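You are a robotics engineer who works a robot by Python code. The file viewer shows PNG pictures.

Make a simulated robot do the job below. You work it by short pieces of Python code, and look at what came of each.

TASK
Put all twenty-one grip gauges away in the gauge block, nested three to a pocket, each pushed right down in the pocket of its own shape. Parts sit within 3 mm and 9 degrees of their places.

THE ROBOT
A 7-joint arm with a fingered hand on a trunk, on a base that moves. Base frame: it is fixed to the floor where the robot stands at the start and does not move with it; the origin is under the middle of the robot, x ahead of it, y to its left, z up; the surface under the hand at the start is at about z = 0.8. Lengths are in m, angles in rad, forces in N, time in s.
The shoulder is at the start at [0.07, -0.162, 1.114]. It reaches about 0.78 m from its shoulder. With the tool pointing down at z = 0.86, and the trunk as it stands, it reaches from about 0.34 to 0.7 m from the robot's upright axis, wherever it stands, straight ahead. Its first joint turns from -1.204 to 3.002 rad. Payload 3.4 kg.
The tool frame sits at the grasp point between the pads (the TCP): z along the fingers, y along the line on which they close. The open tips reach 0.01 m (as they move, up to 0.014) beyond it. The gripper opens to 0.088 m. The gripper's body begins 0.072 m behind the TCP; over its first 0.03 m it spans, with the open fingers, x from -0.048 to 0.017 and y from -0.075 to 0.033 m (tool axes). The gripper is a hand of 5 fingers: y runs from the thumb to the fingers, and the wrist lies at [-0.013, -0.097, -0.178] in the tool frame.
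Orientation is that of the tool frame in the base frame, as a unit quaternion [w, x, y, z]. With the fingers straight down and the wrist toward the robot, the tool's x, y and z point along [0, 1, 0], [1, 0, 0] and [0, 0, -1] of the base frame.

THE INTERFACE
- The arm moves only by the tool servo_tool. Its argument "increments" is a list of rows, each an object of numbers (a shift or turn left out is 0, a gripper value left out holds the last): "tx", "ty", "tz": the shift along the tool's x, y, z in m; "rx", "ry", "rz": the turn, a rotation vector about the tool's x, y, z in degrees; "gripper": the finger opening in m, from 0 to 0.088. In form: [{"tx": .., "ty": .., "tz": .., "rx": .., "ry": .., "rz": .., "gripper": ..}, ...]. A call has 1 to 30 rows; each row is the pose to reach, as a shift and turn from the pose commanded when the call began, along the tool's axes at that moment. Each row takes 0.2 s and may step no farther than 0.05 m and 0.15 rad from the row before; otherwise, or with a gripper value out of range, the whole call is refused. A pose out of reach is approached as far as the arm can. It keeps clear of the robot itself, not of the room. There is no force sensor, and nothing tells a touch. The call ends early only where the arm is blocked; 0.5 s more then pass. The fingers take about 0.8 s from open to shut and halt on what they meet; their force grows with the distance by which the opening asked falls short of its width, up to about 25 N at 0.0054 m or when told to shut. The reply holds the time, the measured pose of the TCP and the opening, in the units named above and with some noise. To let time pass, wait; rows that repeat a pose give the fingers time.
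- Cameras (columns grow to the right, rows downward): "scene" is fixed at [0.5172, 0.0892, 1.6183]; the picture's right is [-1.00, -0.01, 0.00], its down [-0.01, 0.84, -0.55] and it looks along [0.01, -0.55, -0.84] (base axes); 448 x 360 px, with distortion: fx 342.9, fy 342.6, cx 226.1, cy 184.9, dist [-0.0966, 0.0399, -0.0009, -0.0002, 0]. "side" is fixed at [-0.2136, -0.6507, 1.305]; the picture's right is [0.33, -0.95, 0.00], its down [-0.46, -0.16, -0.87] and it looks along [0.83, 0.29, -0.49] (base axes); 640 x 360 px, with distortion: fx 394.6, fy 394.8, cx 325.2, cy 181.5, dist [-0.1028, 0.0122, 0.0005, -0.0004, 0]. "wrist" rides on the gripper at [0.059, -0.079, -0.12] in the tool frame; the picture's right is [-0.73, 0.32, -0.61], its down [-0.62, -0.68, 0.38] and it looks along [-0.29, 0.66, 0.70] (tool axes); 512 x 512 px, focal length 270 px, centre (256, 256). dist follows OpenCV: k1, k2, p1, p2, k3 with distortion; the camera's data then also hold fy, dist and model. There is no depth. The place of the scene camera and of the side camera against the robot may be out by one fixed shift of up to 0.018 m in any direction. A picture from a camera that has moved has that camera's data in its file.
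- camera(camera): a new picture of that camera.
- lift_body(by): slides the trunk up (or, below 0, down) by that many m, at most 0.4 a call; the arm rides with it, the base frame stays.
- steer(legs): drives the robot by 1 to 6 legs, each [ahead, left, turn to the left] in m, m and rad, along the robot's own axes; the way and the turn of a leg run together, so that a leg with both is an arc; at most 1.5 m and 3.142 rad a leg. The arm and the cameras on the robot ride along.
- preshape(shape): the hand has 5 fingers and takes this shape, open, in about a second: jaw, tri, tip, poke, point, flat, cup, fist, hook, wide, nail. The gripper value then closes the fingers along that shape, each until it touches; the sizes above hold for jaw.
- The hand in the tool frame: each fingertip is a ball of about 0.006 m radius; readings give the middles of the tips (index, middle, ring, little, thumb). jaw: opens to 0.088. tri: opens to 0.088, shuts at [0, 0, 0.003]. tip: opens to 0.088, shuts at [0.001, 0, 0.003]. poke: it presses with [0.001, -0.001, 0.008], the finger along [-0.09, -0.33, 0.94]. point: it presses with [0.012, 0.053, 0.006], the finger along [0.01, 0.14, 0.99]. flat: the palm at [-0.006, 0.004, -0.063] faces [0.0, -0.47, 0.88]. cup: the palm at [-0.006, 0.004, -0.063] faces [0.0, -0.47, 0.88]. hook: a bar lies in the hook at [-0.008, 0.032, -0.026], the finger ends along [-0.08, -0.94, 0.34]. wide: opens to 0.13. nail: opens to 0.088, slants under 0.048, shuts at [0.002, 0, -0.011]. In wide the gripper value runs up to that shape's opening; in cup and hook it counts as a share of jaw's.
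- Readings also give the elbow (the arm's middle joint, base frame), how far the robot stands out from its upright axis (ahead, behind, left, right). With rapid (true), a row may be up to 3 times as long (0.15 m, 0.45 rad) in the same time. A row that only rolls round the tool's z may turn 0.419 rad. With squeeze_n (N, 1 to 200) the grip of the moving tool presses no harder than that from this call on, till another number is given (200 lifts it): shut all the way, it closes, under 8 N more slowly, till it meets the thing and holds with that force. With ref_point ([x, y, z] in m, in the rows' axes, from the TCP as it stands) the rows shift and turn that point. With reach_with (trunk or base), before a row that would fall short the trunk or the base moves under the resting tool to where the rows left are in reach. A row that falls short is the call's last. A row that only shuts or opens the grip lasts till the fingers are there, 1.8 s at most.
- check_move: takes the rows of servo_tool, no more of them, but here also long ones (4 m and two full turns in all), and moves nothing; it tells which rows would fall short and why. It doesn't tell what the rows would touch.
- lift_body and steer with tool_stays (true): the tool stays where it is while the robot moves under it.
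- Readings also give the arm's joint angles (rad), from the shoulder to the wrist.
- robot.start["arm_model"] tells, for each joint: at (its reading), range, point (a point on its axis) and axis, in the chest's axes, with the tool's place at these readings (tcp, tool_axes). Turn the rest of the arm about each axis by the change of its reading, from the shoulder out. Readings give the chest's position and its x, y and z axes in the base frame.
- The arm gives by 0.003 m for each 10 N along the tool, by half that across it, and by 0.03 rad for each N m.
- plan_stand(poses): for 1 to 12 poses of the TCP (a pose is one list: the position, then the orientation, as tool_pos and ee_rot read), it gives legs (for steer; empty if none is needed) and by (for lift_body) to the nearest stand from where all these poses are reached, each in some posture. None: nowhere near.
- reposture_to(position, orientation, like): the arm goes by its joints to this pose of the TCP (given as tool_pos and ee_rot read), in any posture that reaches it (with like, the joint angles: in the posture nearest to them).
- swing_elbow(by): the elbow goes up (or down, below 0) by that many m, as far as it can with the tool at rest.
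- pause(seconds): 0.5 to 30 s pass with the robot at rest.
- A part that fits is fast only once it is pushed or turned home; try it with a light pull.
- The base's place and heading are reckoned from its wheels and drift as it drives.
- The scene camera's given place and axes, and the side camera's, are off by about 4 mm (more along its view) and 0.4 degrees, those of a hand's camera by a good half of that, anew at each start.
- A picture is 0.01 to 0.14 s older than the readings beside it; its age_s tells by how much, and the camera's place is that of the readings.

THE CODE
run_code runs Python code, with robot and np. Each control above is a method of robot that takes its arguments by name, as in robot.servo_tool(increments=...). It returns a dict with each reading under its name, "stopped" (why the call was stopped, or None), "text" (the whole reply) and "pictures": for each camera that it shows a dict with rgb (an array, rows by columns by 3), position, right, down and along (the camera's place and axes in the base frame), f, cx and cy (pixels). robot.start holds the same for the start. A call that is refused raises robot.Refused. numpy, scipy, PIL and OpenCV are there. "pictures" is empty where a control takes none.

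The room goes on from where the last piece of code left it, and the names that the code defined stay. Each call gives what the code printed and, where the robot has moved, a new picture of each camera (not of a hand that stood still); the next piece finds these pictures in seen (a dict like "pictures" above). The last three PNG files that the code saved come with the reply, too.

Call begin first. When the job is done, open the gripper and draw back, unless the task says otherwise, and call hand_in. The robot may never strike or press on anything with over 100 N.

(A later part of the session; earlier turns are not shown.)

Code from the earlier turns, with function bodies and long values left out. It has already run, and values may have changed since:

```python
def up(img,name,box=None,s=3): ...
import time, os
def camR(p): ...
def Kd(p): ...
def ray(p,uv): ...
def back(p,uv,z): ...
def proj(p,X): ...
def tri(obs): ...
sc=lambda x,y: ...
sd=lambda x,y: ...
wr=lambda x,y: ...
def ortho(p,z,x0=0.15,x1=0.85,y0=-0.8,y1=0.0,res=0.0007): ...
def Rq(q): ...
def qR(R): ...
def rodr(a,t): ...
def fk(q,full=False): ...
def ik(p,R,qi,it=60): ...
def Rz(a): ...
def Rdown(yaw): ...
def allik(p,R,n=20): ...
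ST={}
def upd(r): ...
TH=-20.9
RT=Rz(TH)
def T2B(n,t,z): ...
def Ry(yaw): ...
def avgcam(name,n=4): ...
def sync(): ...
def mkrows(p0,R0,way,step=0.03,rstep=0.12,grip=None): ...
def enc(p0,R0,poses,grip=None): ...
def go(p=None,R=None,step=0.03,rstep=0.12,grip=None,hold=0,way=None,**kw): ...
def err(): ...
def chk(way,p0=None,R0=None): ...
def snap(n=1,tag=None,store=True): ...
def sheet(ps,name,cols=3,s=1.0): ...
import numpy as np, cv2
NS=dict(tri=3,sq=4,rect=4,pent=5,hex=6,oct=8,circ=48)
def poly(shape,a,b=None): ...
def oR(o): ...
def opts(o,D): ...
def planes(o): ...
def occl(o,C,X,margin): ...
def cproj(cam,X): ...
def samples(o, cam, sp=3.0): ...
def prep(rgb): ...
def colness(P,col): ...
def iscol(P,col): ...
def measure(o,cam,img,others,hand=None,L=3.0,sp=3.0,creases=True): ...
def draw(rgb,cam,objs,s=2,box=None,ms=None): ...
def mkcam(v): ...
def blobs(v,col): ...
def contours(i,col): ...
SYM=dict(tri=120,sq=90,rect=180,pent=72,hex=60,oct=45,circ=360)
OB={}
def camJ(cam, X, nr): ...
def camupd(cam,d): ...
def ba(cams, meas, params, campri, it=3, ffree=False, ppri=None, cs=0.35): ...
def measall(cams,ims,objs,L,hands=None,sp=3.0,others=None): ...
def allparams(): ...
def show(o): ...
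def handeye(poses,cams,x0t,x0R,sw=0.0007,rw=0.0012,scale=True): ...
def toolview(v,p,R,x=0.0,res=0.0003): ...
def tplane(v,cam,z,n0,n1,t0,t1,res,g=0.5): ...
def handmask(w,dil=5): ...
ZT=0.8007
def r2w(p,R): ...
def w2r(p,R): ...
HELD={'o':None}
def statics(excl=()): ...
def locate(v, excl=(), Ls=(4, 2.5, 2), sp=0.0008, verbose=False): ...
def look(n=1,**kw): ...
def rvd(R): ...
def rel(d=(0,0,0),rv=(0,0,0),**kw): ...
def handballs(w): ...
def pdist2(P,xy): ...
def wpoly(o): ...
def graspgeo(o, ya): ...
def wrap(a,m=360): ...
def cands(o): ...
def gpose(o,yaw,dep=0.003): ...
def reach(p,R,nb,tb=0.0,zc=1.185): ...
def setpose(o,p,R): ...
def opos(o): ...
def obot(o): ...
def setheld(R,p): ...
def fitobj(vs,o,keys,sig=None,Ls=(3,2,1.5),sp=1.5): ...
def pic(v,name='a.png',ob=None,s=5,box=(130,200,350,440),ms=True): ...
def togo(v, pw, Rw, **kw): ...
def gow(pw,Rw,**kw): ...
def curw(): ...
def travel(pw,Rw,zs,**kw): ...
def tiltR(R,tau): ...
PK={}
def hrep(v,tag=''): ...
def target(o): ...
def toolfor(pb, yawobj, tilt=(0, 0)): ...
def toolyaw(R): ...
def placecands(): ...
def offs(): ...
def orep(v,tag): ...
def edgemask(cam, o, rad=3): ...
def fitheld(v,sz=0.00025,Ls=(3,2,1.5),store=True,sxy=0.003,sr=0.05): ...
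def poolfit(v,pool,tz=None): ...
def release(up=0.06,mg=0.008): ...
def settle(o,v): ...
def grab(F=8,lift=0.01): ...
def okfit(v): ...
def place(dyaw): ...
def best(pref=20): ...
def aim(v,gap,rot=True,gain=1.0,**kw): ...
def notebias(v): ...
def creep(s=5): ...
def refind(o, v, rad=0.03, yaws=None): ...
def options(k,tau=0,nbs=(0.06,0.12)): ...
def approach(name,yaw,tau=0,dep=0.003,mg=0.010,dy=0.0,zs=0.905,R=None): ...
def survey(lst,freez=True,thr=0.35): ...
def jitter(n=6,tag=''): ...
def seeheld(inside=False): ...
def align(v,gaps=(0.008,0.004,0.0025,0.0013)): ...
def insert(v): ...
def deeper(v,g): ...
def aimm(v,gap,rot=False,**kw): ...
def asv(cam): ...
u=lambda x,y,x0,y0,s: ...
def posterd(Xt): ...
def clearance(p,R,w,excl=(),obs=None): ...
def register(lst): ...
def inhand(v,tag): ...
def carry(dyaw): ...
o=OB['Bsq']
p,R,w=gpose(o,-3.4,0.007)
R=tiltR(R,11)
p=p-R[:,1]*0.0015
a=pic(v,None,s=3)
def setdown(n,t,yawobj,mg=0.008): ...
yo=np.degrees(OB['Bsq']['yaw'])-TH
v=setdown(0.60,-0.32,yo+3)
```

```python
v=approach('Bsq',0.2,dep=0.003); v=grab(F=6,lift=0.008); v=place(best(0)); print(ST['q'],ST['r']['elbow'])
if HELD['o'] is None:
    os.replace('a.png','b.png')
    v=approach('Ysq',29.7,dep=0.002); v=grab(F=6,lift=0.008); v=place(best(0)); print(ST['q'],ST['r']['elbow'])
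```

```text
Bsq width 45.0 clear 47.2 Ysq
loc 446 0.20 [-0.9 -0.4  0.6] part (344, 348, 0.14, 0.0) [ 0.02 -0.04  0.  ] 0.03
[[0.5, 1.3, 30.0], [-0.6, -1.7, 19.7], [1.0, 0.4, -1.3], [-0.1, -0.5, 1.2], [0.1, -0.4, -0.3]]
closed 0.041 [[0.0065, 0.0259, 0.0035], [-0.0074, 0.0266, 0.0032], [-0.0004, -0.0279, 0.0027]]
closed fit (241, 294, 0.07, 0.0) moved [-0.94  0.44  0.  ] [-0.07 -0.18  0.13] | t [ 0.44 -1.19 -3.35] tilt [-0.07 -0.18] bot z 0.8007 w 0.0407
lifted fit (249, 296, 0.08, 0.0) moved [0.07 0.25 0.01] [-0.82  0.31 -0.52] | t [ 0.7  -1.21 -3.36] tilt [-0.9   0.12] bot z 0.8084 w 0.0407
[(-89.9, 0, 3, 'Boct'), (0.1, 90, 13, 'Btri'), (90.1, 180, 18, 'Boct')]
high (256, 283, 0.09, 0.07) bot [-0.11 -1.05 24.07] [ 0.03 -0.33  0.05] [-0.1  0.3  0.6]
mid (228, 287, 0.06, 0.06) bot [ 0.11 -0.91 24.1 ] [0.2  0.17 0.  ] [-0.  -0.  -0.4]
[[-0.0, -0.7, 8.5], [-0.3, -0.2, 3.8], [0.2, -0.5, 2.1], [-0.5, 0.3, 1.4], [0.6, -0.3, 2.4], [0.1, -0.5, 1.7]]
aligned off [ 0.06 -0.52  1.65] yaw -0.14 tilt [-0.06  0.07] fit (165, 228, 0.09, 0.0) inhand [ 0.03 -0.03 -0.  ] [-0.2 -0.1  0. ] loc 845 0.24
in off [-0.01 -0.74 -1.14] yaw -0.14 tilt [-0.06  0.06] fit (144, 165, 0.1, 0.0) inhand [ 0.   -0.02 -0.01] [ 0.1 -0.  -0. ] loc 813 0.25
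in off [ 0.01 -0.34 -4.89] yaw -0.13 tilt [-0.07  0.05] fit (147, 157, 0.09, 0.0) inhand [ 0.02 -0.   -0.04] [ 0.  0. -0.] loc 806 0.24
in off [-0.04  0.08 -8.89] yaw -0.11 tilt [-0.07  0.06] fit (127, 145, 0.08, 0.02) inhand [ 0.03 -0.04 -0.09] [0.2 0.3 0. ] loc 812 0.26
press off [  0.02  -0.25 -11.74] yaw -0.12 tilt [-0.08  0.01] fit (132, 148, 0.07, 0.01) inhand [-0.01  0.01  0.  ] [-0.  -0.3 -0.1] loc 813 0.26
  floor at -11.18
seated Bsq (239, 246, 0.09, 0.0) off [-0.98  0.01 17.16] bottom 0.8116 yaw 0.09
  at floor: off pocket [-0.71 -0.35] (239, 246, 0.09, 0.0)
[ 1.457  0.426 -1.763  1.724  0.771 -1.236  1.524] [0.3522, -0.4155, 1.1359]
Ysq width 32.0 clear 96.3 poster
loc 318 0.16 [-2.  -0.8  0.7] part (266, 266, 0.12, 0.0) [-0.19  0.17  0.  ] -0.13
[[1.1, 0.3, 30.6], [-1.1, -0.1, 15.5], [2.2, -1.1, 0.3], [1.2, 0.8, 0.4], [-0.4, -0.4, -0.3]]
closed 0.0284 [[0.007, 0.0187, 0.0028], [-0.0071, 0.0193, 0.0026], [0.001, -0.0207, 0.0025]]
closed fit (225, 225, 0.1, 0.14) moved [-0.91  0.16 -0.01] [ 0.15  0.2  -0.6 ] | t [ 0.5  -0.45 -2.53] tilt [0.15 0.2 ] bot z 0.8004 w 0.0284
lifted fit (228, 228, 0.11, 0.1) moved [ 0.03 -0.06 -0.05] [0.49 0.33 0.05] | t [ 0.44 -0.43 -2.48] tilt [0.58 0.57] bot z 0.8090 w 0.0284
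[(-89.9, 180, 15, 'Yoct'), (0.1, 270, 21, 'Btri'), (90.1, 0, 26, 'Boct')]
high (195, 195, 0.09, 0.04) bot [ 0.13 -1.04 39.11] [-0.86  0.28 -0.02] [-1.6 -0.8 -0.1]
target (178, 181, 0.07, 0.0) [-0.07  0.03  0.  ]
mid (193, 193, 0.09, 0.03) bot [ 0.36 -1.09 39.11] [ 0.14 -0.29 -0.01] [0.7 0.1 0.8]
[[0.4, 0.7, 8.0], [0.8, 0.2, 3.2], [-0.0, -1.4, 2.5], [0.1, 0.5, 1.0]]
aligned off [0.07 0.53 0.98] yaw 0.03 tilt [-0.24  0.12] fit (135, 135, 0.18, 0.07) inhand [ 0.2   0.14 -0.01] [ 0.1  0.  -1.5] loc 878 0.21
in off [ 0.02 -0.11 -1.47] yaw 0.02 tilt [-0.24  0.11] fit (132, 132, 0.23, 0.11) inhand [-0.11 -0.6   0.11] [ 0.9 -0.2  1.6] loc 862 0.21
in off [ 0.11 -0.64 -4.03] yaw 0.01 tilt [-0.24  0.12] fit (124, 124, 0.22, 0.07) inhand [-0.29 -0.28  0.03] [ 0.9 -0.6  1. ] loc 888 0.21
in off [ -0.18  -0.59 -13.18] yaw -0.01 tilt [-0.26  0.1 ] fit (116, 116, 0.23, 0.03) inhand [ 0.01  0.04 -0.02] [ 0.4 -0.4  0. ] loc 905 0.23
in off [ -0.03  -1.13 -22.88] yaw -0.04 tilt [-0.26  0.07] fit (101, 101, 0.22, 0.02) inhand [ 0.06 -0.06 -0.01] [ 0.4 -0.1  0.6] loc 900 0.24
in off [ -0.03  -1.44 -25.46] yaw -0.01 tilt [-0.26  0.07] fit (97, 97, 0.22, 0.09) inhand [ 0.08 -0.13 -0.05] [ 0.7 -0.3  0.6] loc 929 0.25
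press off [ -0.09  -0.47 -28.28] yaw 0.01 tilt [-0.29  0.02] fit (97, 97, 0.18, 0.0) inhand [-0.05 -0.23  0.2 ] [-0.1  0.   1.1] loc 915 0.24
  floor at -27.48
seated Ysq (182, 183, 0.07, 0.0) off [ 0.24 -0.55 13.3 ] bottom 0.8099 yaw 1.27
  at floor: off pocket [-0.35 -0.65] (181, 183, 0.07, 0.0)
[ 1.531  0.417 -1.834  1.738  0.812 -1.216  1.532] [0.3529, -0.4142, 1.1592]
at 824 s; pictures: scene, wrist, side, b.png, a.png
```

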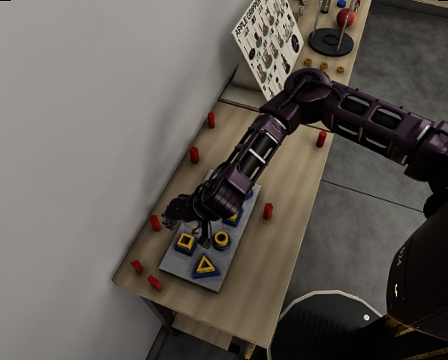

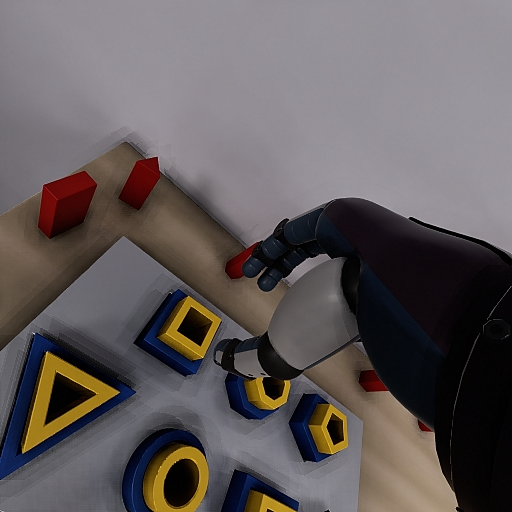

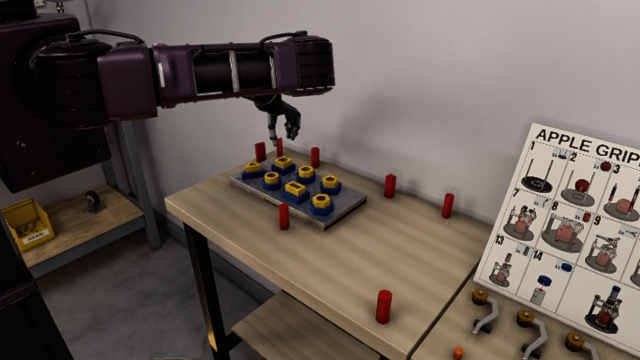

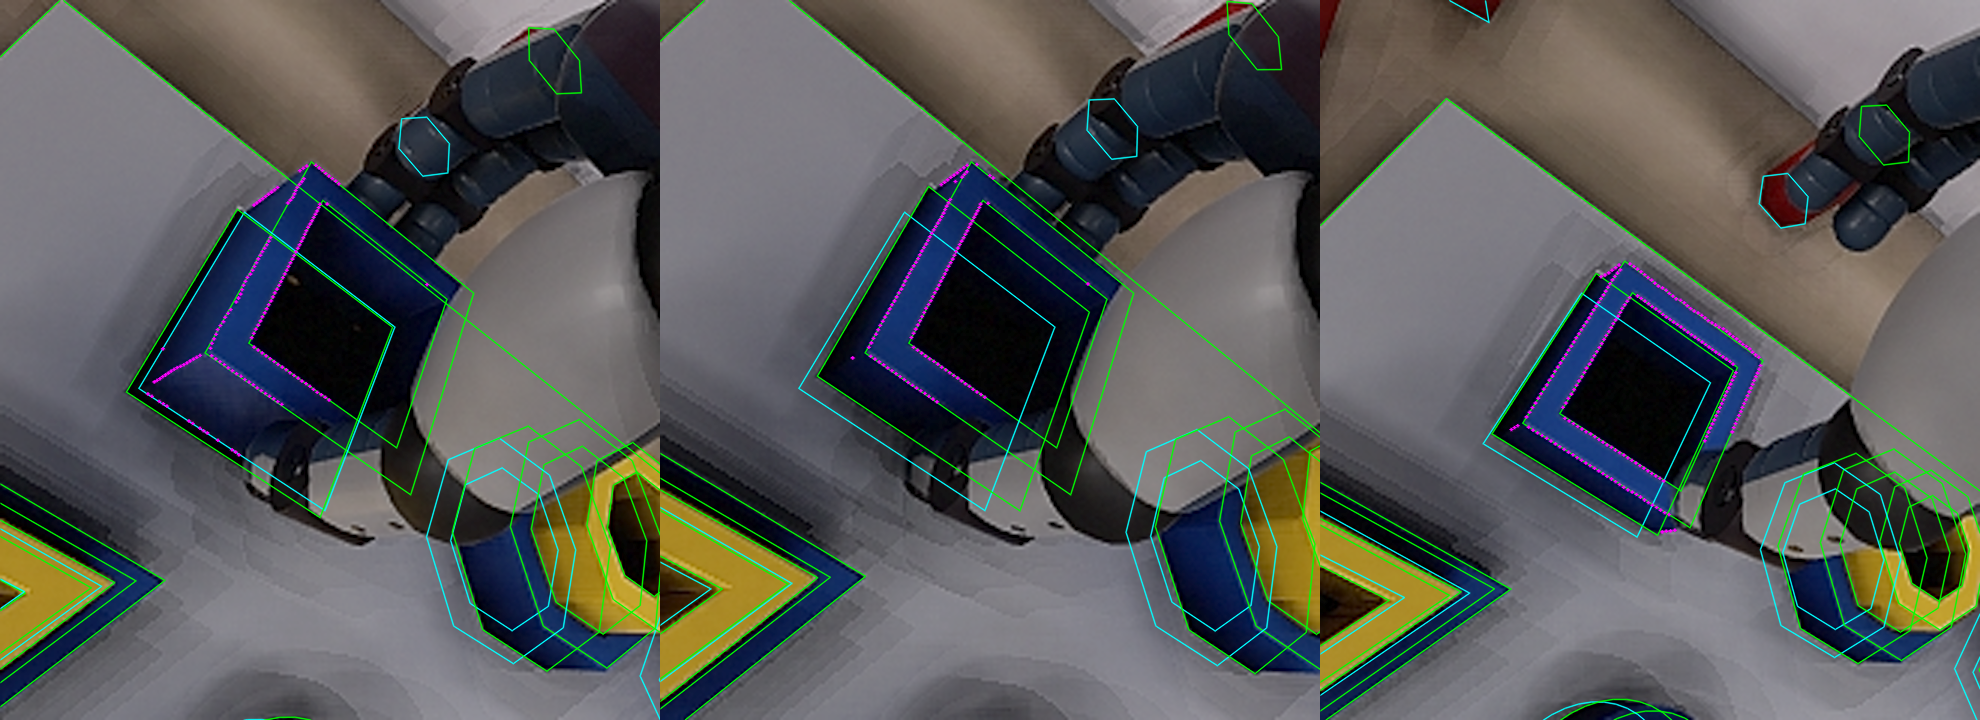

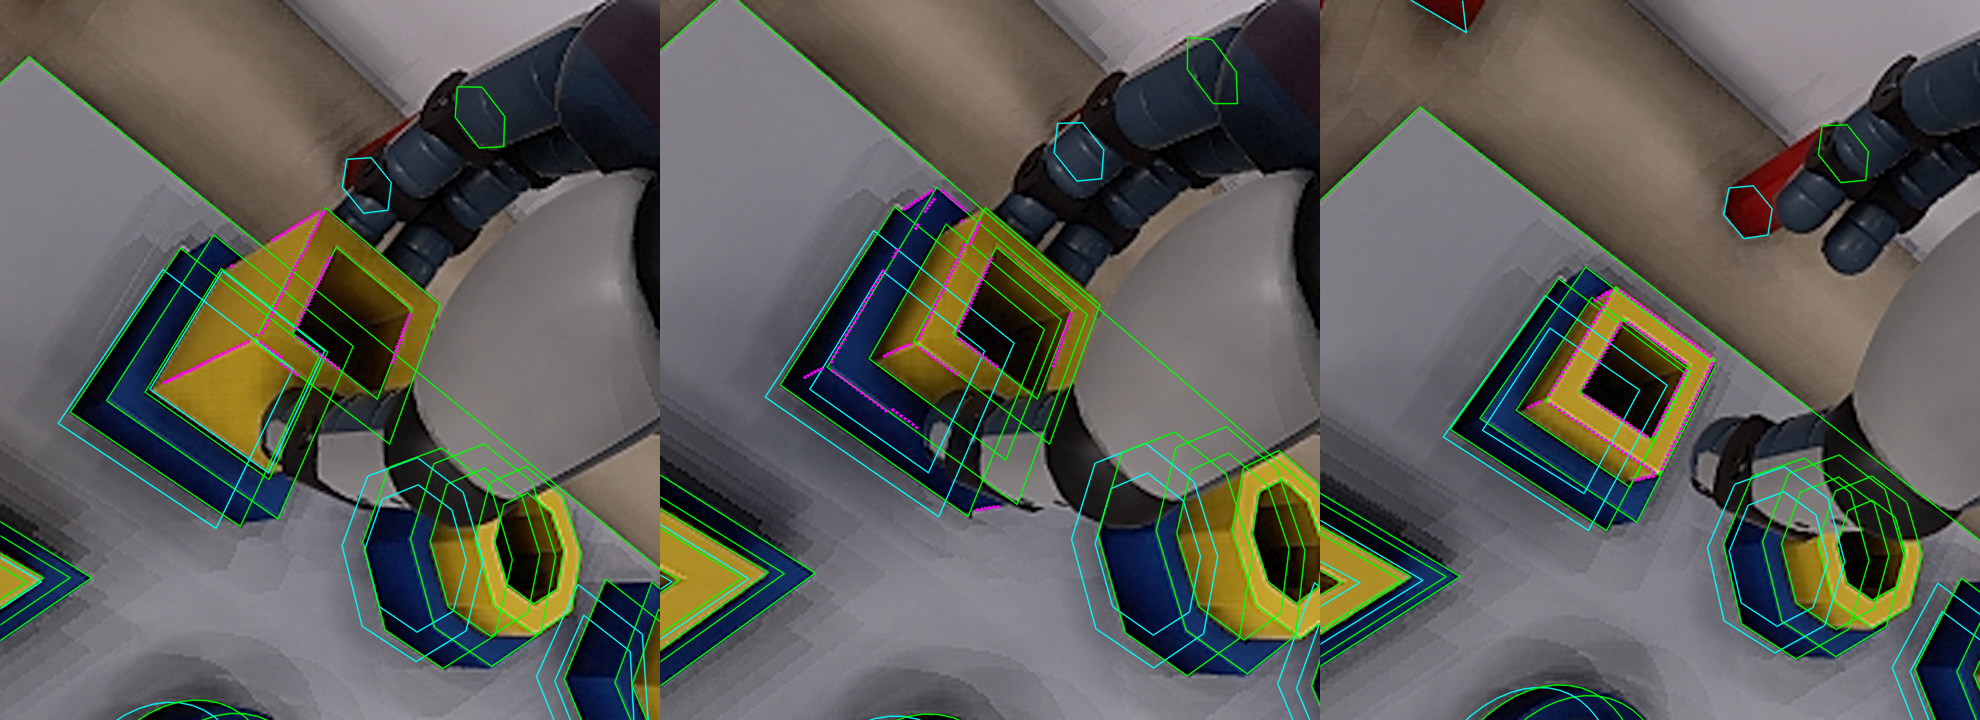

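```python
go(grip=0.02)
vs=survey([(0.66,0.04,0.93,10),(0.63,0.0,0.93,45),(0.66,-0.06,0.93,-15),(0.68,-0.12,0.93,35),(0.61,-0.10,0.93,5),(0.62,-0.22,0.93,45),(0.66,-0.2,0.93,-20)])
def table():
    for s in SYM:
        P=OB['P'+s]; print(s,' | '.join('%s %s yaw %.1f'%(c,((opos(OB[c+s])-opos(P))[:2]*1e3).round(1),wrap(np.degrees(OB[c+s]['yaw']-P['yaw']),SYM[s]) if s!='circ' else 0) for c in 'BYR' if OB[c+s].get('seated')))
table()
for k in ('Rpent','Roct','Rrect','Rtri'): options(k,0,(0.111,))
for k in ('Rhex','Rsq','Rcirc'): options(k,12,(0.111,))
```

```text
bottoms {'Bsq': np.float64(-0.16), 'Ycirc': np.float64(-0.39), 'Ypent': np.float64(-0.22), 'Yrect': np.float64(0.06), 'Bpent': np.float64(-0.22), 'Ysq': np.float64(-0.13), 'Yhex': np.float64(-0.15), 'Bhex': np.float64(-0.2), 'Btri': np.float64(-0.2), 'Brect': np.float64(0.08), 'Bcirc': np.float64(-0.26), 'Yoct': np.float64(-0.2), 'Boct': np.float64(-0.14), 'Ytri': np.float64(0.06)}
(7003, np.float64(0.12985426426129254), np.float64(0.03512780237041268))
Ycirc changed [ 0.4 -0.2] 0.0
Bpent changed [0.12 0.21] -1.55
Btri changed [ 0.08 -0.39] 0.02
Bcirc changed [0.96 0.12] 0.0
pocket res {'Ptri': 0.0, 'Psq': -0.19, 'Pcirc': 0.06, 'Poct': -0.03, 'Prect': -0.01, 'Ppent': -0.08, 'Phex': -0.06, 'K': -0.04}
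tri B [-0.1 -0.6] yaw -0.2 | Y [-0.  -0.7] yaw 0.7
sq B [-0.3 -0.6] yaw 0.0 | Y [-0.2 -0.8] yaw 1.3
rect B [1.1 0.3] yaw 0.0 | Y [0.9 0.6] yaw 0.3
pent B [0.1 0.4] yaw -1.7 | Y [-0.5  0.7] yaw -1.2
hex B [-0.3  0.3] yaw 0.3 | Y [-1.   0.6] yaw 0.2
oct B [-0.3 -0.4] yaw 0.2 | Y [-0.4 -1. ] yaw 0.3
circ B [0.8 0.3] yaw 0.0 | Y [0.1 0.3] yaw 0.0
Rpent | -105.1V w17 c42  - | -69.1F w21 c33  - | -33.1V w17 c29  - | 2.9F w21 c28  a | 38.9V w17 c29  a | 74.9F w21 c36  a | 110.9V w17 c40  a
Roct | -71.3F w20 c160  a | -26.3F w20 c154  a | 18.7F w20 c161  a | 63.7F w20 c169  a | 108.7F w20 c171  -
Rrect | -101.2F w12 c21  - | -11.2F w27 c8  a | 78.8F w12 c31  a
Rtri | -108.3V w12 c-47 wall  | -48.3F w18 c21  - | 11.7V w12 c11  a | 71.7F w18 c8  -
Rhex | -73.1F w20 c15  a | -13.1F w20 c1 wall a | 46.9F w20 c7 wall a | 106.9F w20 c-5 wall 
Rsq | -99.9F w19 c-22 wall  | -9.9F w19 c3 wall a | 80.1F w19 c11  -
Rcirc | -90.0F w18 c-18 wall  | -75.0F w18 c6 wall a | -60.0F w18 c12  a | -45.0F w18 c4 wall a | -30.0F w18 c-1 wall a | -15.0F w18 c-4 wall  | 0.0F w18 c-4 wall a | 15.0F w18 c-4 wall  | 30.0F w18 c-1 wall - | 45.0F w18 c1 wall - | 60.0F w18 c-1 poster - | 75.0F w18 c-14 poster  | 90.0F w18 c-15 poster
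at 841 s; pictures: scene, wrist, side
```

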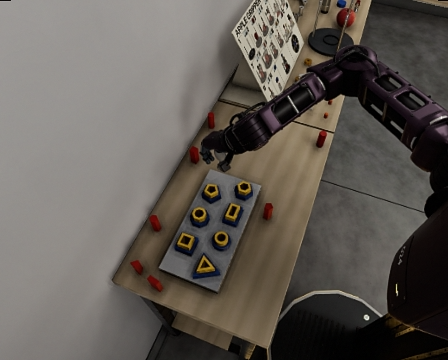

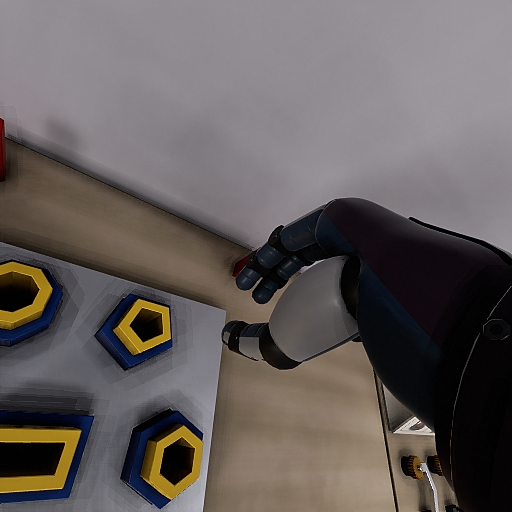

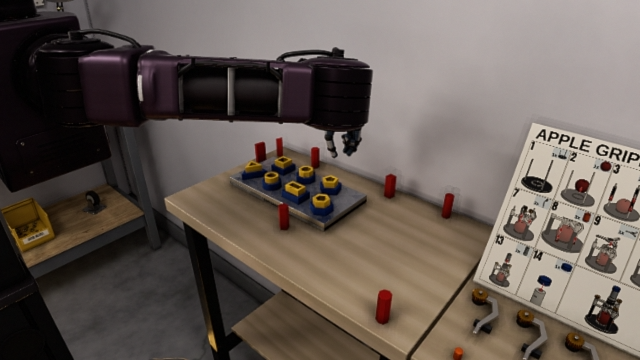

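```python
v=approach('Rpent',38.9,dep=0.0025,mg=0.008,zs=0.915); a=pic(v,None,s=5,box=(170,240,300,390)); v=grab(F=5,lift=0.003); b=pic(v,None,s=5,box=(170,240,300,390))
for i in range(4):
    upd(robot.pause(seconds=2)); v=look(); fitheld(v,Ls=(5,3,2,1.5),sz=0.0001); hrep(v,'wait')
sheet([a,b,pic(v,None,s=5,box=(170,240,300,390))],'a.png'); print(v['tips'][[0,1,4]],placecands(),ST['q'])
```

```text
Rpent width 17.3 clear 29.6 K
loc 620 0.16 [-0.2 -0.4  0.7] part (145, 153, 0.15, 0.0) [0.28 0.32 0.  ] 0.05
[[-0.1, -0.6, 30.4], [0.6, 0.5, 18.6], [0.0, -0.4, -0.5]]
closed 0.0142 [[0.008, 0.013, 0.0024], [-0.0069, 0.0113, 0.0032], [-0.0002, -0.0137, 0.0016]]
closed fit (129, 133, 0.12, 0.0) moved [ 0.07 -0.36 -0.01] [ 0.22  0.05 -1.05] | t [ 0.14  0.85 -2.9 ] tilt [0.22 0.04] bot z 0.8004 w 0.0132
lifted fit (134, 135, 0.07, 0.0) moved [ 0.36 -0.06 -0.06] [ 0.1   0.28 -0.25] | t [-0.03  1.18 -2.83] tilt [0.34 0.34] bot z 0.8030 w 0.0143
wait fit (133, 135, 0.09, 0.0) moved [ 0.01 -0.   -0.01] [0.02 0.02 0.03] | t [-0.04  1.19 -2.82] tilt [0.36 0.35] bot z 0.8030 w 0.0143
wait fit (133, 134, 0.12, 0.0) moved [ 0.36  0.09 -0.02] [-1.92  1.56  3.71] | t [-0.06  1.56 -2.81] tilt [-1.63  1.87] bot z 0.8030 w 0.0127
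wait fit (135, 137, 0.07, 0.0) moved [-0.29  0.23 -0.01] [ 2.34 -0.79 -4.43] | t [ 0.25  1.36 -2.8 ] tilt [0.83 1.1 ] bot z 0.8030 w 0.0146
wait fit (134, 135, 0.13, 0.0) moved [ 0.05 -0.15 -0.02] [-2.28  1.    1.53] | t [ 0.09  1.36 -2.78] tilt [-1.48  2.1 ] bot z 0.8030 w 0.0131
[[ 0.0072  0.013   0.0038]
 [-0.0073  0.0126  0.004 ]
 [ 0.0006 -0.0146  0.0022]] [(np.float64(-37.1), 144, 41, 'Brect'), (np.float64(34.9), 216, 36, 'Yoct')] [ 1.264  1.243 -1.838  2.25   0.71  -0.66   0.677]
at 863 s; pictures: scene, wrist, side, a.png
```

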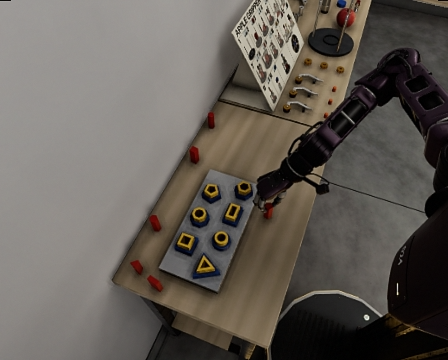

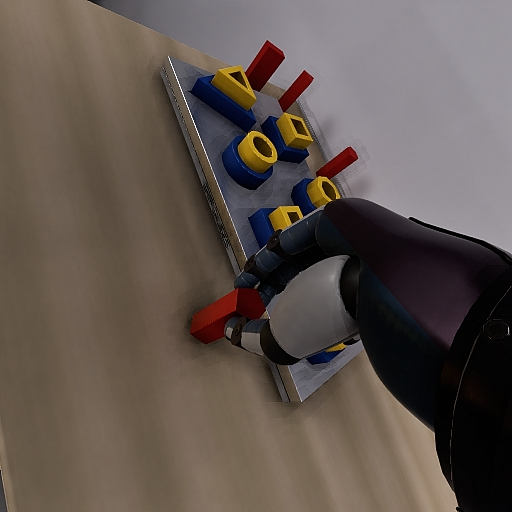

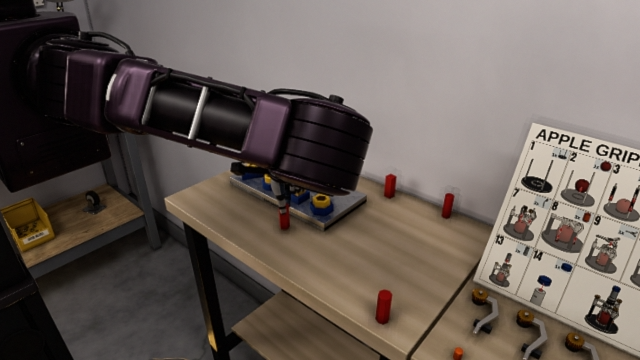

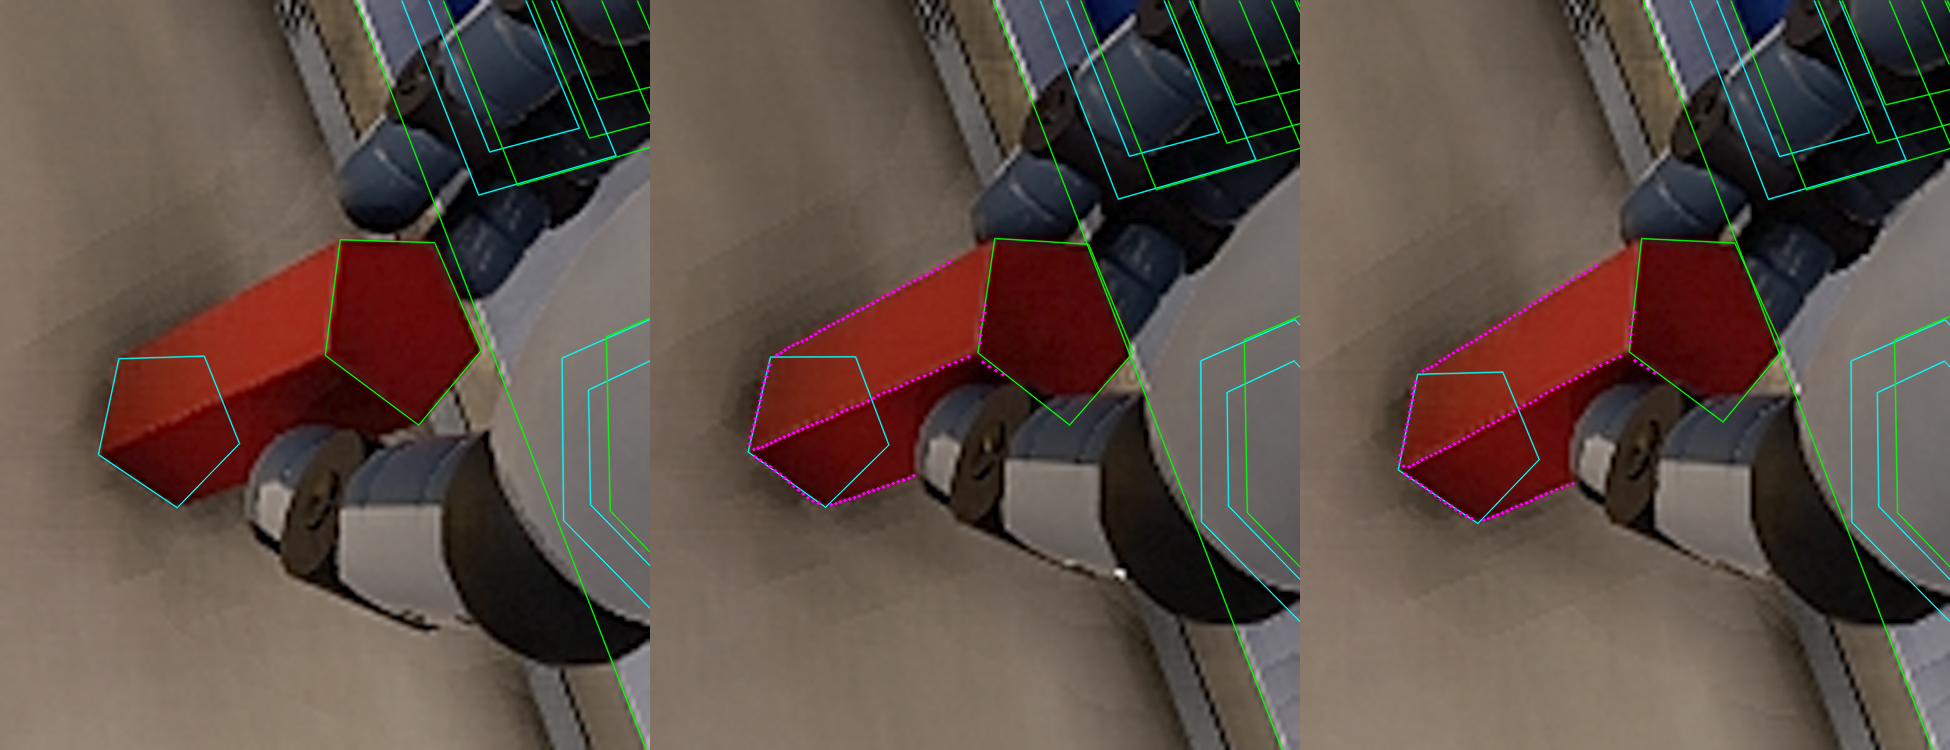

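```python
rel((0,0,-0.0022)); v=look(); fitheld(v,Ls=(5,3,2,1.5),sz=0.0001); hrep(v,'down')
go(grip=0.0135,squeeze_n=200,hold=2); v=look(); fitheld(v,Ls=(5,3,2,1.5),sz=0.0001); hrep(v,'fixed')
rel((0,0,0.002))
for i in range(8):
    upd(robot.pause(seconds=2)); v=look(); fitheld(v,Ls=(5,3,2,1.5),sz=0.0001); hrep(v,'wait')
pic(v,s=6,box=(170,240,300,390));
```

```text
down fit (134, 135, 0.14, 0.0) moved [ 0.04 -0.04 -0.01] [-0.01 -0.08 -0.14] | t [ 0.04  1.39 -2.77] tilt [-1.5   2.02] bot z 0.8008 w 0.0131
fixed fit (134, 135, 0.12, 0.0) moved [-0.83 -0.1  -0.01] [-0.56 -1.19  2.13] | t [ 0.2   0.57 -2.75] tilt [-2.11  0.77] bot z 0.8007 w 0.0158
wait fit (126, 132, 0.12, 0.0) moved [-1.44  0.3  -0.02] [-1.32 -2.29 -2.41] | t [ 0.93 -0.71 -2.73] tilt [-3.45 -1.43] bot z 0.8034 w 0.0127
wait fit (126, 132, 0.14, 0.0) moved [-0.06  0.   -0.01] [ 0.   -0.08 -0.02] | t [ 0.95 -0.77 -2.71] tilt [-3.45 -1.51] bot z 0.8034 w 0.0127
wait fit (126, 132, 0.13, 0.0) moved [ 0.01  0.   -0.01] [-0.02 -0.    0.03] | t [ 0.95 -0.76 -2.7 ] tilt [-3.46 -1.52] bot z 0.8034 w 0.0127
wait fit (126, 132, 0.15, 0.0) moved [-0.   -0.02 -0.01] [ 0.03 -0.01 -0.06] | t [ 0.93 -0.77 -2.69] tilt [-3.43 -1.52] bot z 0.8034 w 0.0127
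wait fit (126, 132, 0.13, 0.0) moved [ 0.01 -0.   -0.01] [0.02 0.01 0.08] | t [ 0.93 -0.76 -2.68] tilt [-3.41 -1.51] bot z 0.8034 w 0.0127
wait fit (126, 132, 0.13, 0.0) moved [-0.   -0.01 -0.01] [-0.   -0.01 -0.09] | t [ 0.92 -0.76 -2.66] tilt [-3.41 -1.52] bot z 0.8034 w 0.0127
wait fit (126, 132, 0.14, 0.0) moved [ 0.01  0.01 -0.01] [-0.02  0.01 -0.02] | t [ 0.93 -0.75 -2.65] tilt [-3.44 -1.51] bot z 0.8034 w 0.0127
wait fit (126, 132, 0.14, 0.0) moved [ 0.03  0.   -0.01] [-0.02  0.02  0.11] | t [ 0.92 -0.72 -2.64] tilt [-3.45 -1.5 ] bot z 0.8034 w 0.0127
at 886 s; pictures: scene, wrist, side, a.png
```

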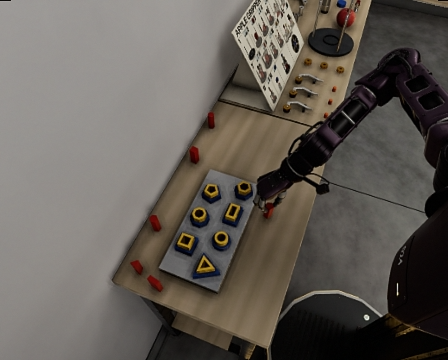

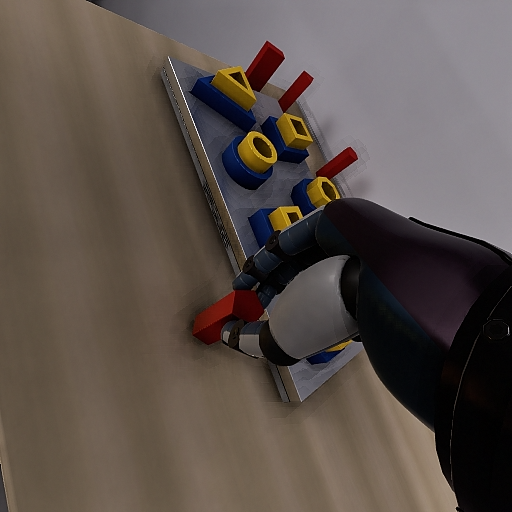

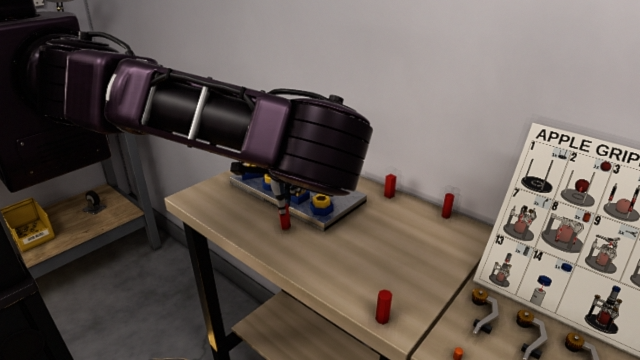

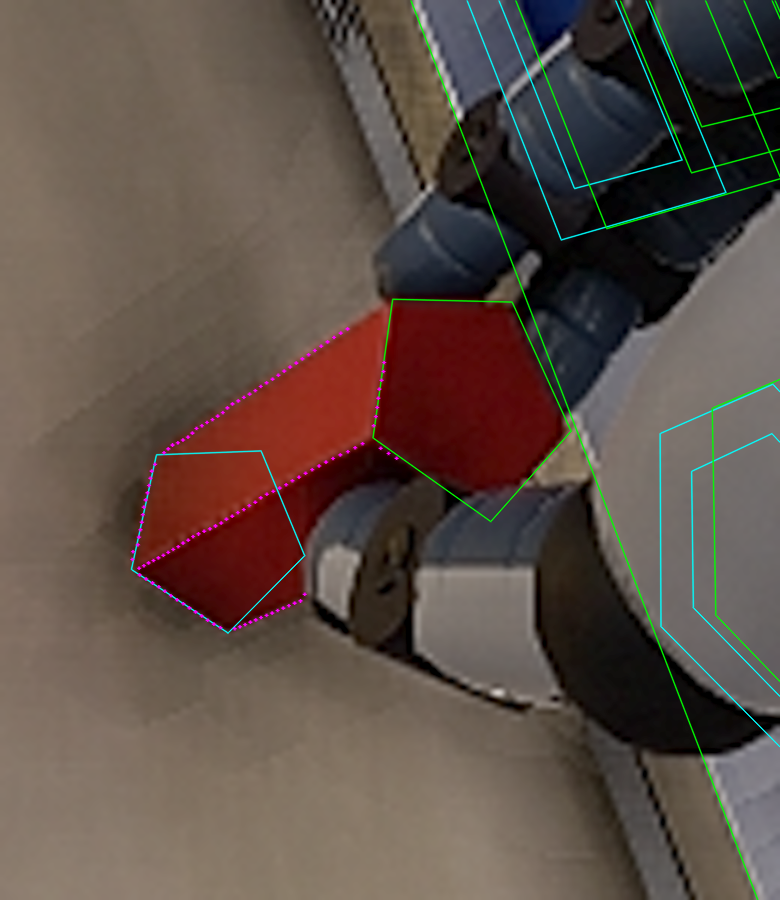

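```python
HELD['tz']=-0.00275
rel((0,0,0.002)); v=jitter(4,'fixed')
v=place(best(25)); print(ST['q'],ST['r']['elbow'])
```

```text
fixed
[[-2.81 -0.01 52.86  0.04 -0.01 -0.21 12.7 ]
 [-2.82 -0.03 52.86  0.01  0.03 -0.   12.7 ]
 [-2.83 -0.02 52.86 -0.01  0.02 -0.03 12.7 ]
 [-2.82 -0.02 52.86  0.    0.01 -0.09 12.7 ]]
[(-36.6, 144, 43, 'Brect'), (35.4, 216, 36, 'Yoct')]
high (77, 84, 0.09, 0.01) bot [-3.63  1.09 52.65] [ 0.08 -0.06 -0.01] [-0.5 -1.3  1.7]
target (108, 108, 0.06, 0.0) [-0.03 -0.06  0.  ]
mid (80, 80, 0.15, 0.03) bot [-2.94 -0.25 52.7 ] [-0.29 -0.05  0.  ] [ 0.4  1.2 -0.8]
[[0.4, 0.4, 9.6], [0.3, -0.2, 3.2], [0.1, 0.4, 1.9], [-0.1, -0.4, 1.4]]
aligned off [-0.08 -0.35  1.41] yaw 0.05 tilt [-0.37  0.37] fit (55, 55, 0.06, 0.0) inhand [0.04 0.06 0.  ] [-0.2  0.1 -0. ] loc 1159 0.17
in off [-0.3   0.14 -1.91] yaw 0.05 tilt [-0.37  0.36] fit (49, 49, 0.06, 0.0) inhand [0.04 0.04 0.02] [-0.1  0.1  0. ] loc 1169 0.18
in off [-0.85 -0.02 -3.65] yaw 0.05 tilt [-0.36  0.37] fit (46, 46, 0.04, 0.0) inhand [0.01 0.03 0.  ] [-0.1  0.  -0.1] loc 1190 0.17
in off [ -0.1   -0.69 -13.52] yaw 0.04 tilt [-0.36  0.38] fit (38, 39, 0.14, 0.0) inhand [0.06 0.01 0.02] [-0.2  0.1 -0.2] loc 1207 0.18
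in off [ -0.22  -0.38 -22.8 ] yaw 0.03 tilt [-0.37  0.39] fit (31, 31, 0.22, 0.0) inhand [0.06 0.02 0.02] [-0.1  0.  -0.2] loc 1235 0.18
in off [  0.76  -1.18 -32.01] yaw 0.06 tilt [-0.34  0.39] fit (27, 27, 0.17, 0.0) inhand [0.17 0.01 0.07] [ 0.1  0.  -0.3] loc 1239 0.19
in off [ -0.48  -1.69 -40.19] yaw 0.04 tilt [-0.34  0.38] fit (19, 19, 0.16, 0.0) inhand [0.15 0.02 0.06] [ 0.1 -0.  -0.3] loc 1216 0.19
press off [  1.18  -0.61 -42.45] yaw 0.01 tilt [-0.31  0.23] fit (18, 18, 0.23, 0.0) inhand [ 0.2  -0.18  0.1 ] [ 0.1  0.  -0.1] loc 1233 0.19
  floor at -41.62
seated Rpent (63, 64, 0.18, 0.05) off [ 0.24 -0.3  14.3 ] bottom 0.8111 yaw -0.10
  at floor: off pocket [-0.   -0.32] (64, 64, 0.2, 0.06)
[ 1.513  0.929 -1.761  1.662  1.468 -0.707  0.187] [0.2287, -0.5065, 1.1653]
at 915 s; pictures: scene, wrist, side, a.png
```

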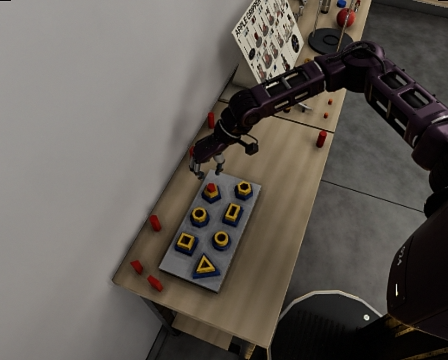

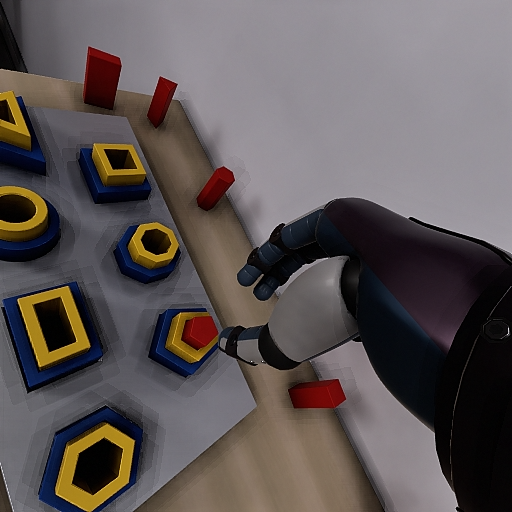

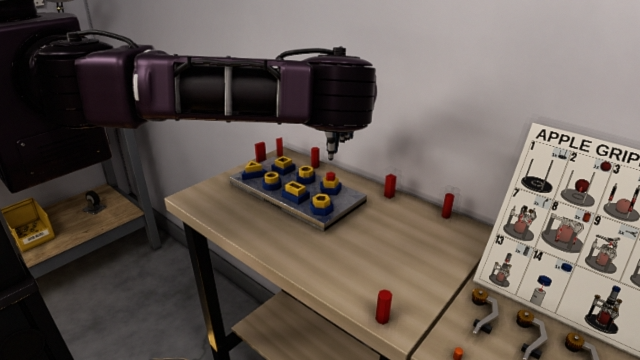

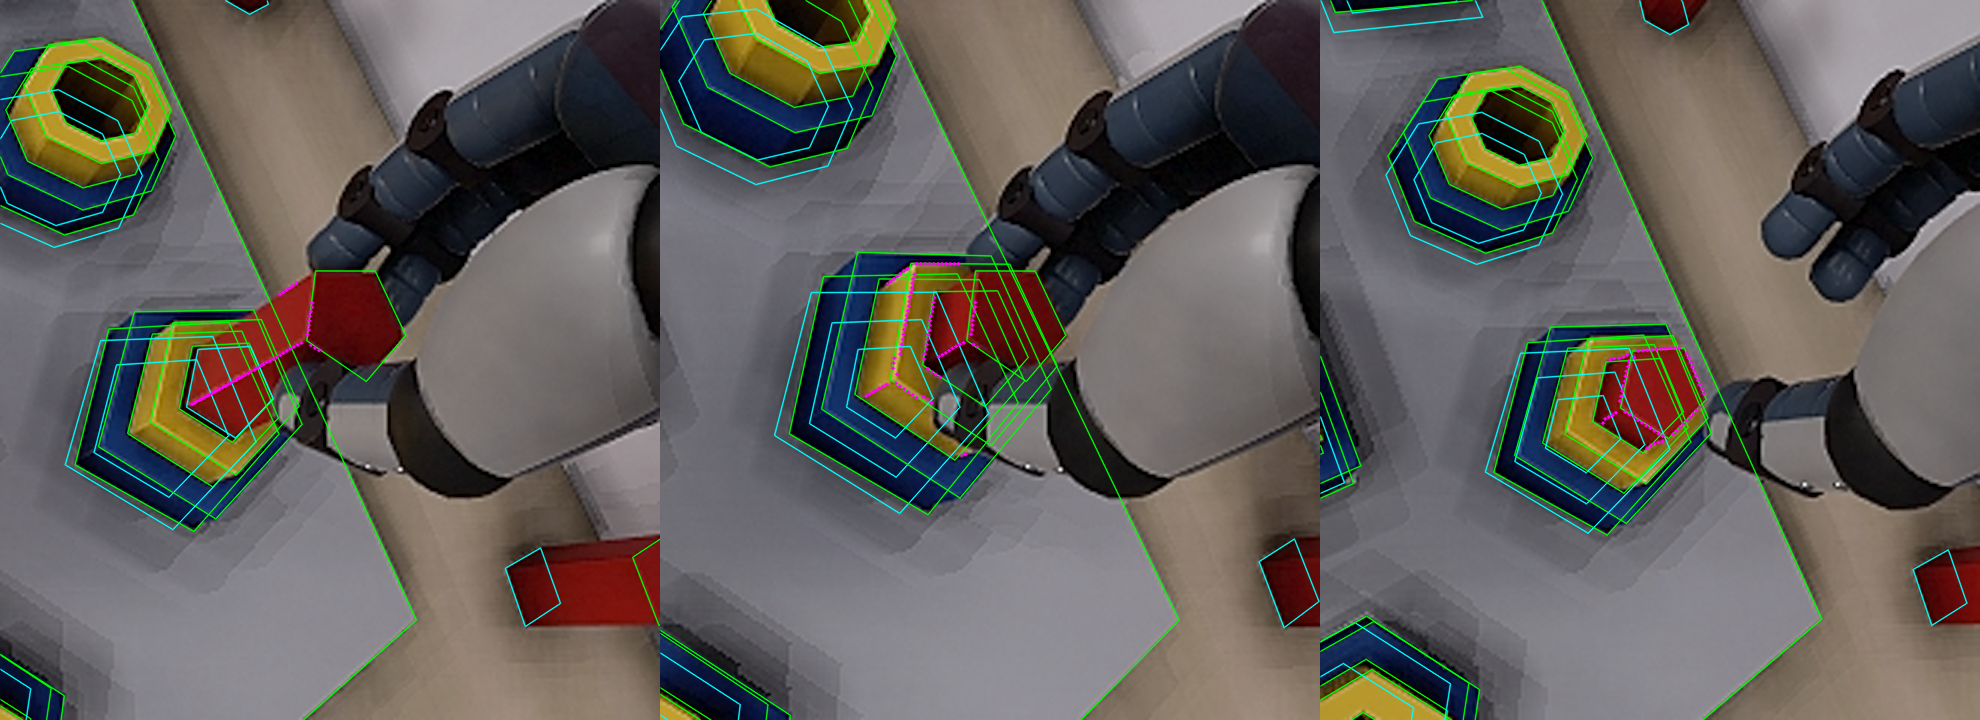

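```python
def edgemask(cam,o,rad=2):
    m=np.zeros((512,512),np.uint8); obs=[b for b in OB.values() if b is not o and not b.get('lost')]
    for b in obs:
        n=NS[b['shape']]
        for ring in ((0,1) if 'ai' in b else (0,)):
            D=np.array([[ring,k,s,0] for k in range(n) for s in (np.linspace(0,1,400 if b['col']=='K' else 60) if b['shape']!='circ' else (0,.2,.4,.6,.8))],float)
            X=opts(b,D); uv,z=cproj(cam,X); ok=(z>0.05)&(uv.min(1)>100)&(uv.max(1)<450)
            if not ok.any(): continue
            X=X[ok]; vis=~occl(o,cam['C'],X,-0.0003)
            for c in obs:
                if c is not b and c['col'] in 'BYR' and np.hypot(c['x']-b['x'],c['y']-b['y'])<0.12 and c['z']>b['z']+0.002: vis&=~occl(c,cam['C'],X,-0.0003)
            u=uv[ok][vis].round().astype(int); m[u[:,1],u[:,0]]=1
    return cv2.dilate(m,cv2.getStructuringElement(cv2.MORPH_ELLIPSE,(2*rad+1,2*rad+1)))>0
BX=(170,240,300,390)
def grabred(F=5,dw=0.0):
    o=PK['o']; v=grab(F=F,lift=0); ws=[v['grip']]
    for i in range(3): ws.append(upd(robot.pause(seconds=1))['gripper_width'])
    g=float(np.mean(ws))+dw; print('widths',ws,'->',g); PK['g']=g
    go(grip=g,squeeze_n=200,hold=6); v=look(); fitheld(v,Ls=(5,3,2,1.5),sz=0.0001); hrep(v,'fixed')
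    rel((0,0,0.0025))
    for i in range(3):
        upd(robot.pause(seconds=2)); v=look(); fitheld(v,Ls=(5,3,2,1.5),sz=0.0001); hrep(v,'wait')
    return v
v=approach('Roct',18.7,dep=0.0025,mg=0.008,zs=0.92); a=pic(v,None,s=5,box=BX); v=grabred(); sheet([a,pic(v,None,s=5,box=BX)],'a.png',2); print(v['tips'][[0,1,4]],placecands(),ST['q'])
```

```text
Roct width 20.4 clear 161.0 poster
loc 227 0.17 [-1.1 -0.2  0.1] part (179, 187, 0.14, 0.0) [0.22 0.4  0.  ] 0.36
[[0.6, -0.3, 28.5], [-0.6, -0.0, 17.2], [0.3, 0.1, 0.2]]
closed 0.0157 [[0.0071, 0.015, 0.0036], [-0.0066, 0.015, 0.0029], [0.0, -0.0135, 0.0033]]
closed fit (163, 195, 0.07, 0.06) moved [ 2.08 -0.14  0.01] [-0.95  2.53 -1.87] | t [-0.21  2.09 -2.52] tilt [-0.91  2.55] bot z 0.8005 w 0.0152
widths [0.0152, 0.0152, 0.0152, 0.0151] -> 0.015175000000000001
fixed fit (172, 200, 0.1, 0.03) moved [ 1.62 -0.52  0.02] [2.29 0.79 0.25] | t [-0.68  3.72 -2.54] tilt [1.37 3.35] bot z 0.8005 w 0.0158
wait fit (166, 193, 0.08, 0.08) moved [-0.04  0.07  0.01] [-1.72 -0.22 -0.16] | t [-0.61  3.68 -2.55] tilt [-0.32  3.15] bot z 0.8036 w 0.0166
wait fit (156, 192, 0.07, 0.08) moved [-0.23  0.19  0.01] [-0.65  0.11  1.24] | t [-0.43  3.44 -2.56] tilt [-1.04  3.24] bot z 0.8036 w 0.0149
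wait fit (160, 189, 0.08, 0.02) moved [-0.94  0.5   0.01] [-1.2  -0.48 -1.06] | t [ 0.04  2.49 -2.56] tilt [-2.18  2.79] bot z 0.8036 w 0.0161
[[ 0.0081  0.0151  0.0037]
 [-0.0083  0.0142  0.0029]
 [ 0.001  -0.0142  0.0012]] [(np.float64(-88.1), 270, 24, 'Ypent'), (np.float64(-43.1), 315, 35, 'Ypent'), (np.float64(1.9), 0, 37, 'Brect'), (np.float64(46.9), 45, 32, 'Ysq'), (np.float64(91.9), 90, 28, 'Ysq')] [ 1.47   1.876 -1.995  1.766  2.023 -0.518 -0.827]
at 939 s; pictures: scene, wrist, side, a.png
```

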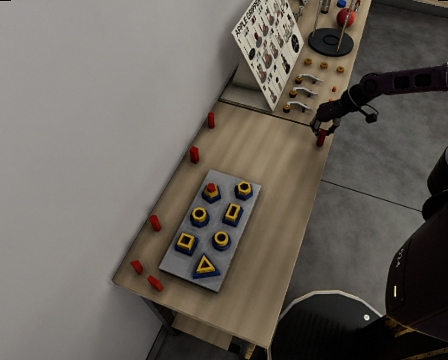

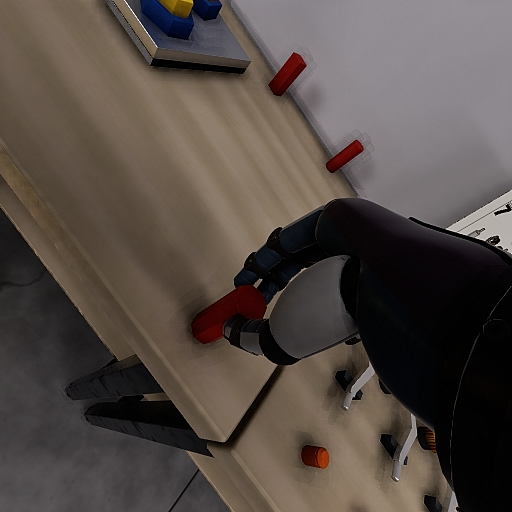

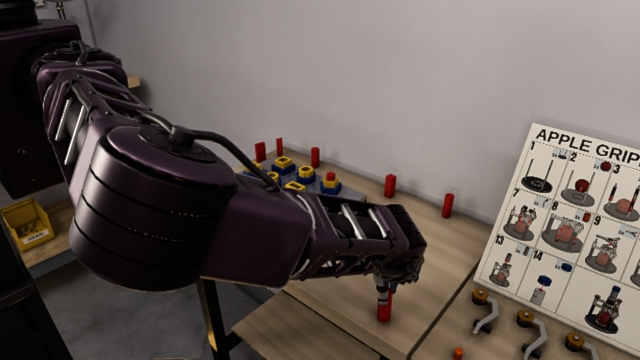

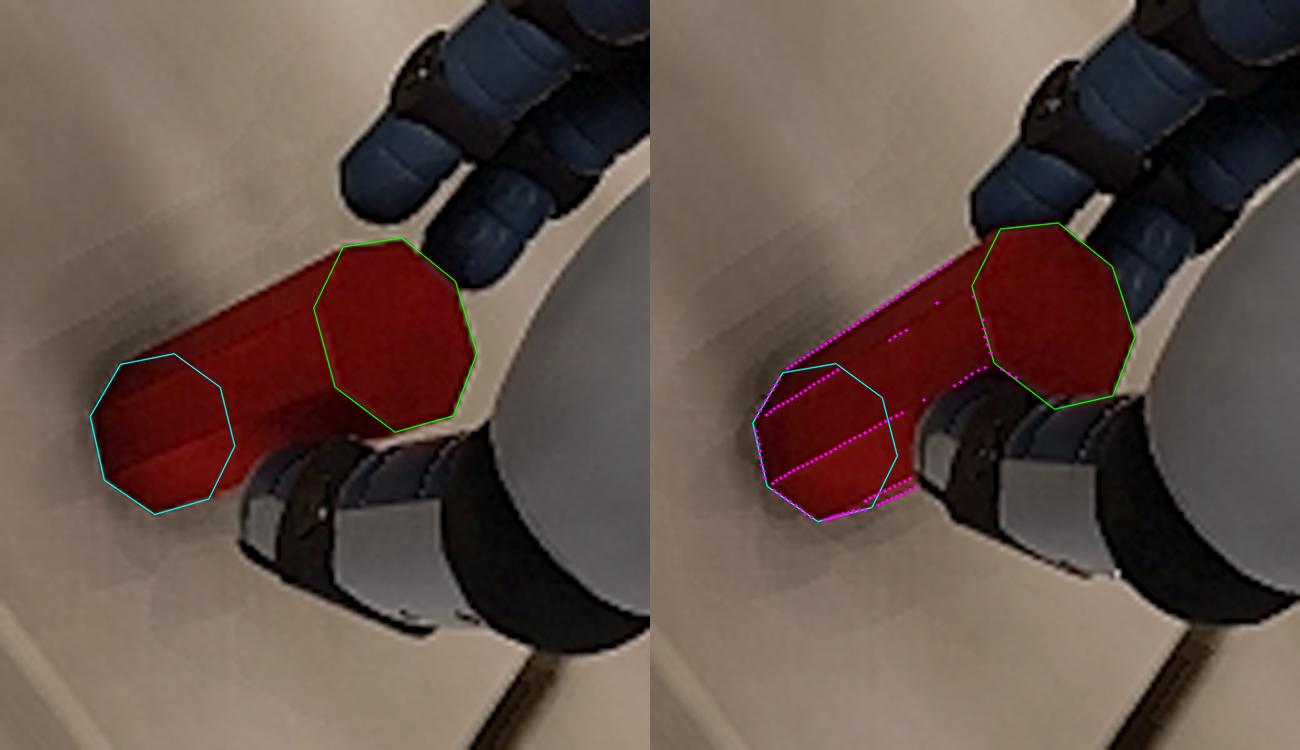

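```python
print([upd(robot.pause(seconds=1))['gripper_width'] for i in range(20)])
v=look(); fitheld(v,Ls=(5,3,2,1.5),sz=0.0001); hrep(v,'wait')
```

```text
[0.0161, 0.0155, 0.0163, 0.0167, 0.0151, 0.0156, 0.0167, 0.0164, 0.0163, 0.0162, 0.0169, 0.017, 0.0164, 0.0169, 0.0154, 0.0171, 0.0175, 0.0166, 0.0156, 0.0169]
wait fit (156, 188, 0.07, 0.07) moved [-0.13 -0.44  0.01] [ 1.46 -1.25  0.5 ] | t [-0.4   2.37 -2.57] tilt [-0.74  1.53] bot z 0.8035 w 0.0164
at 959 s; pictures: scene, wrist, side
```

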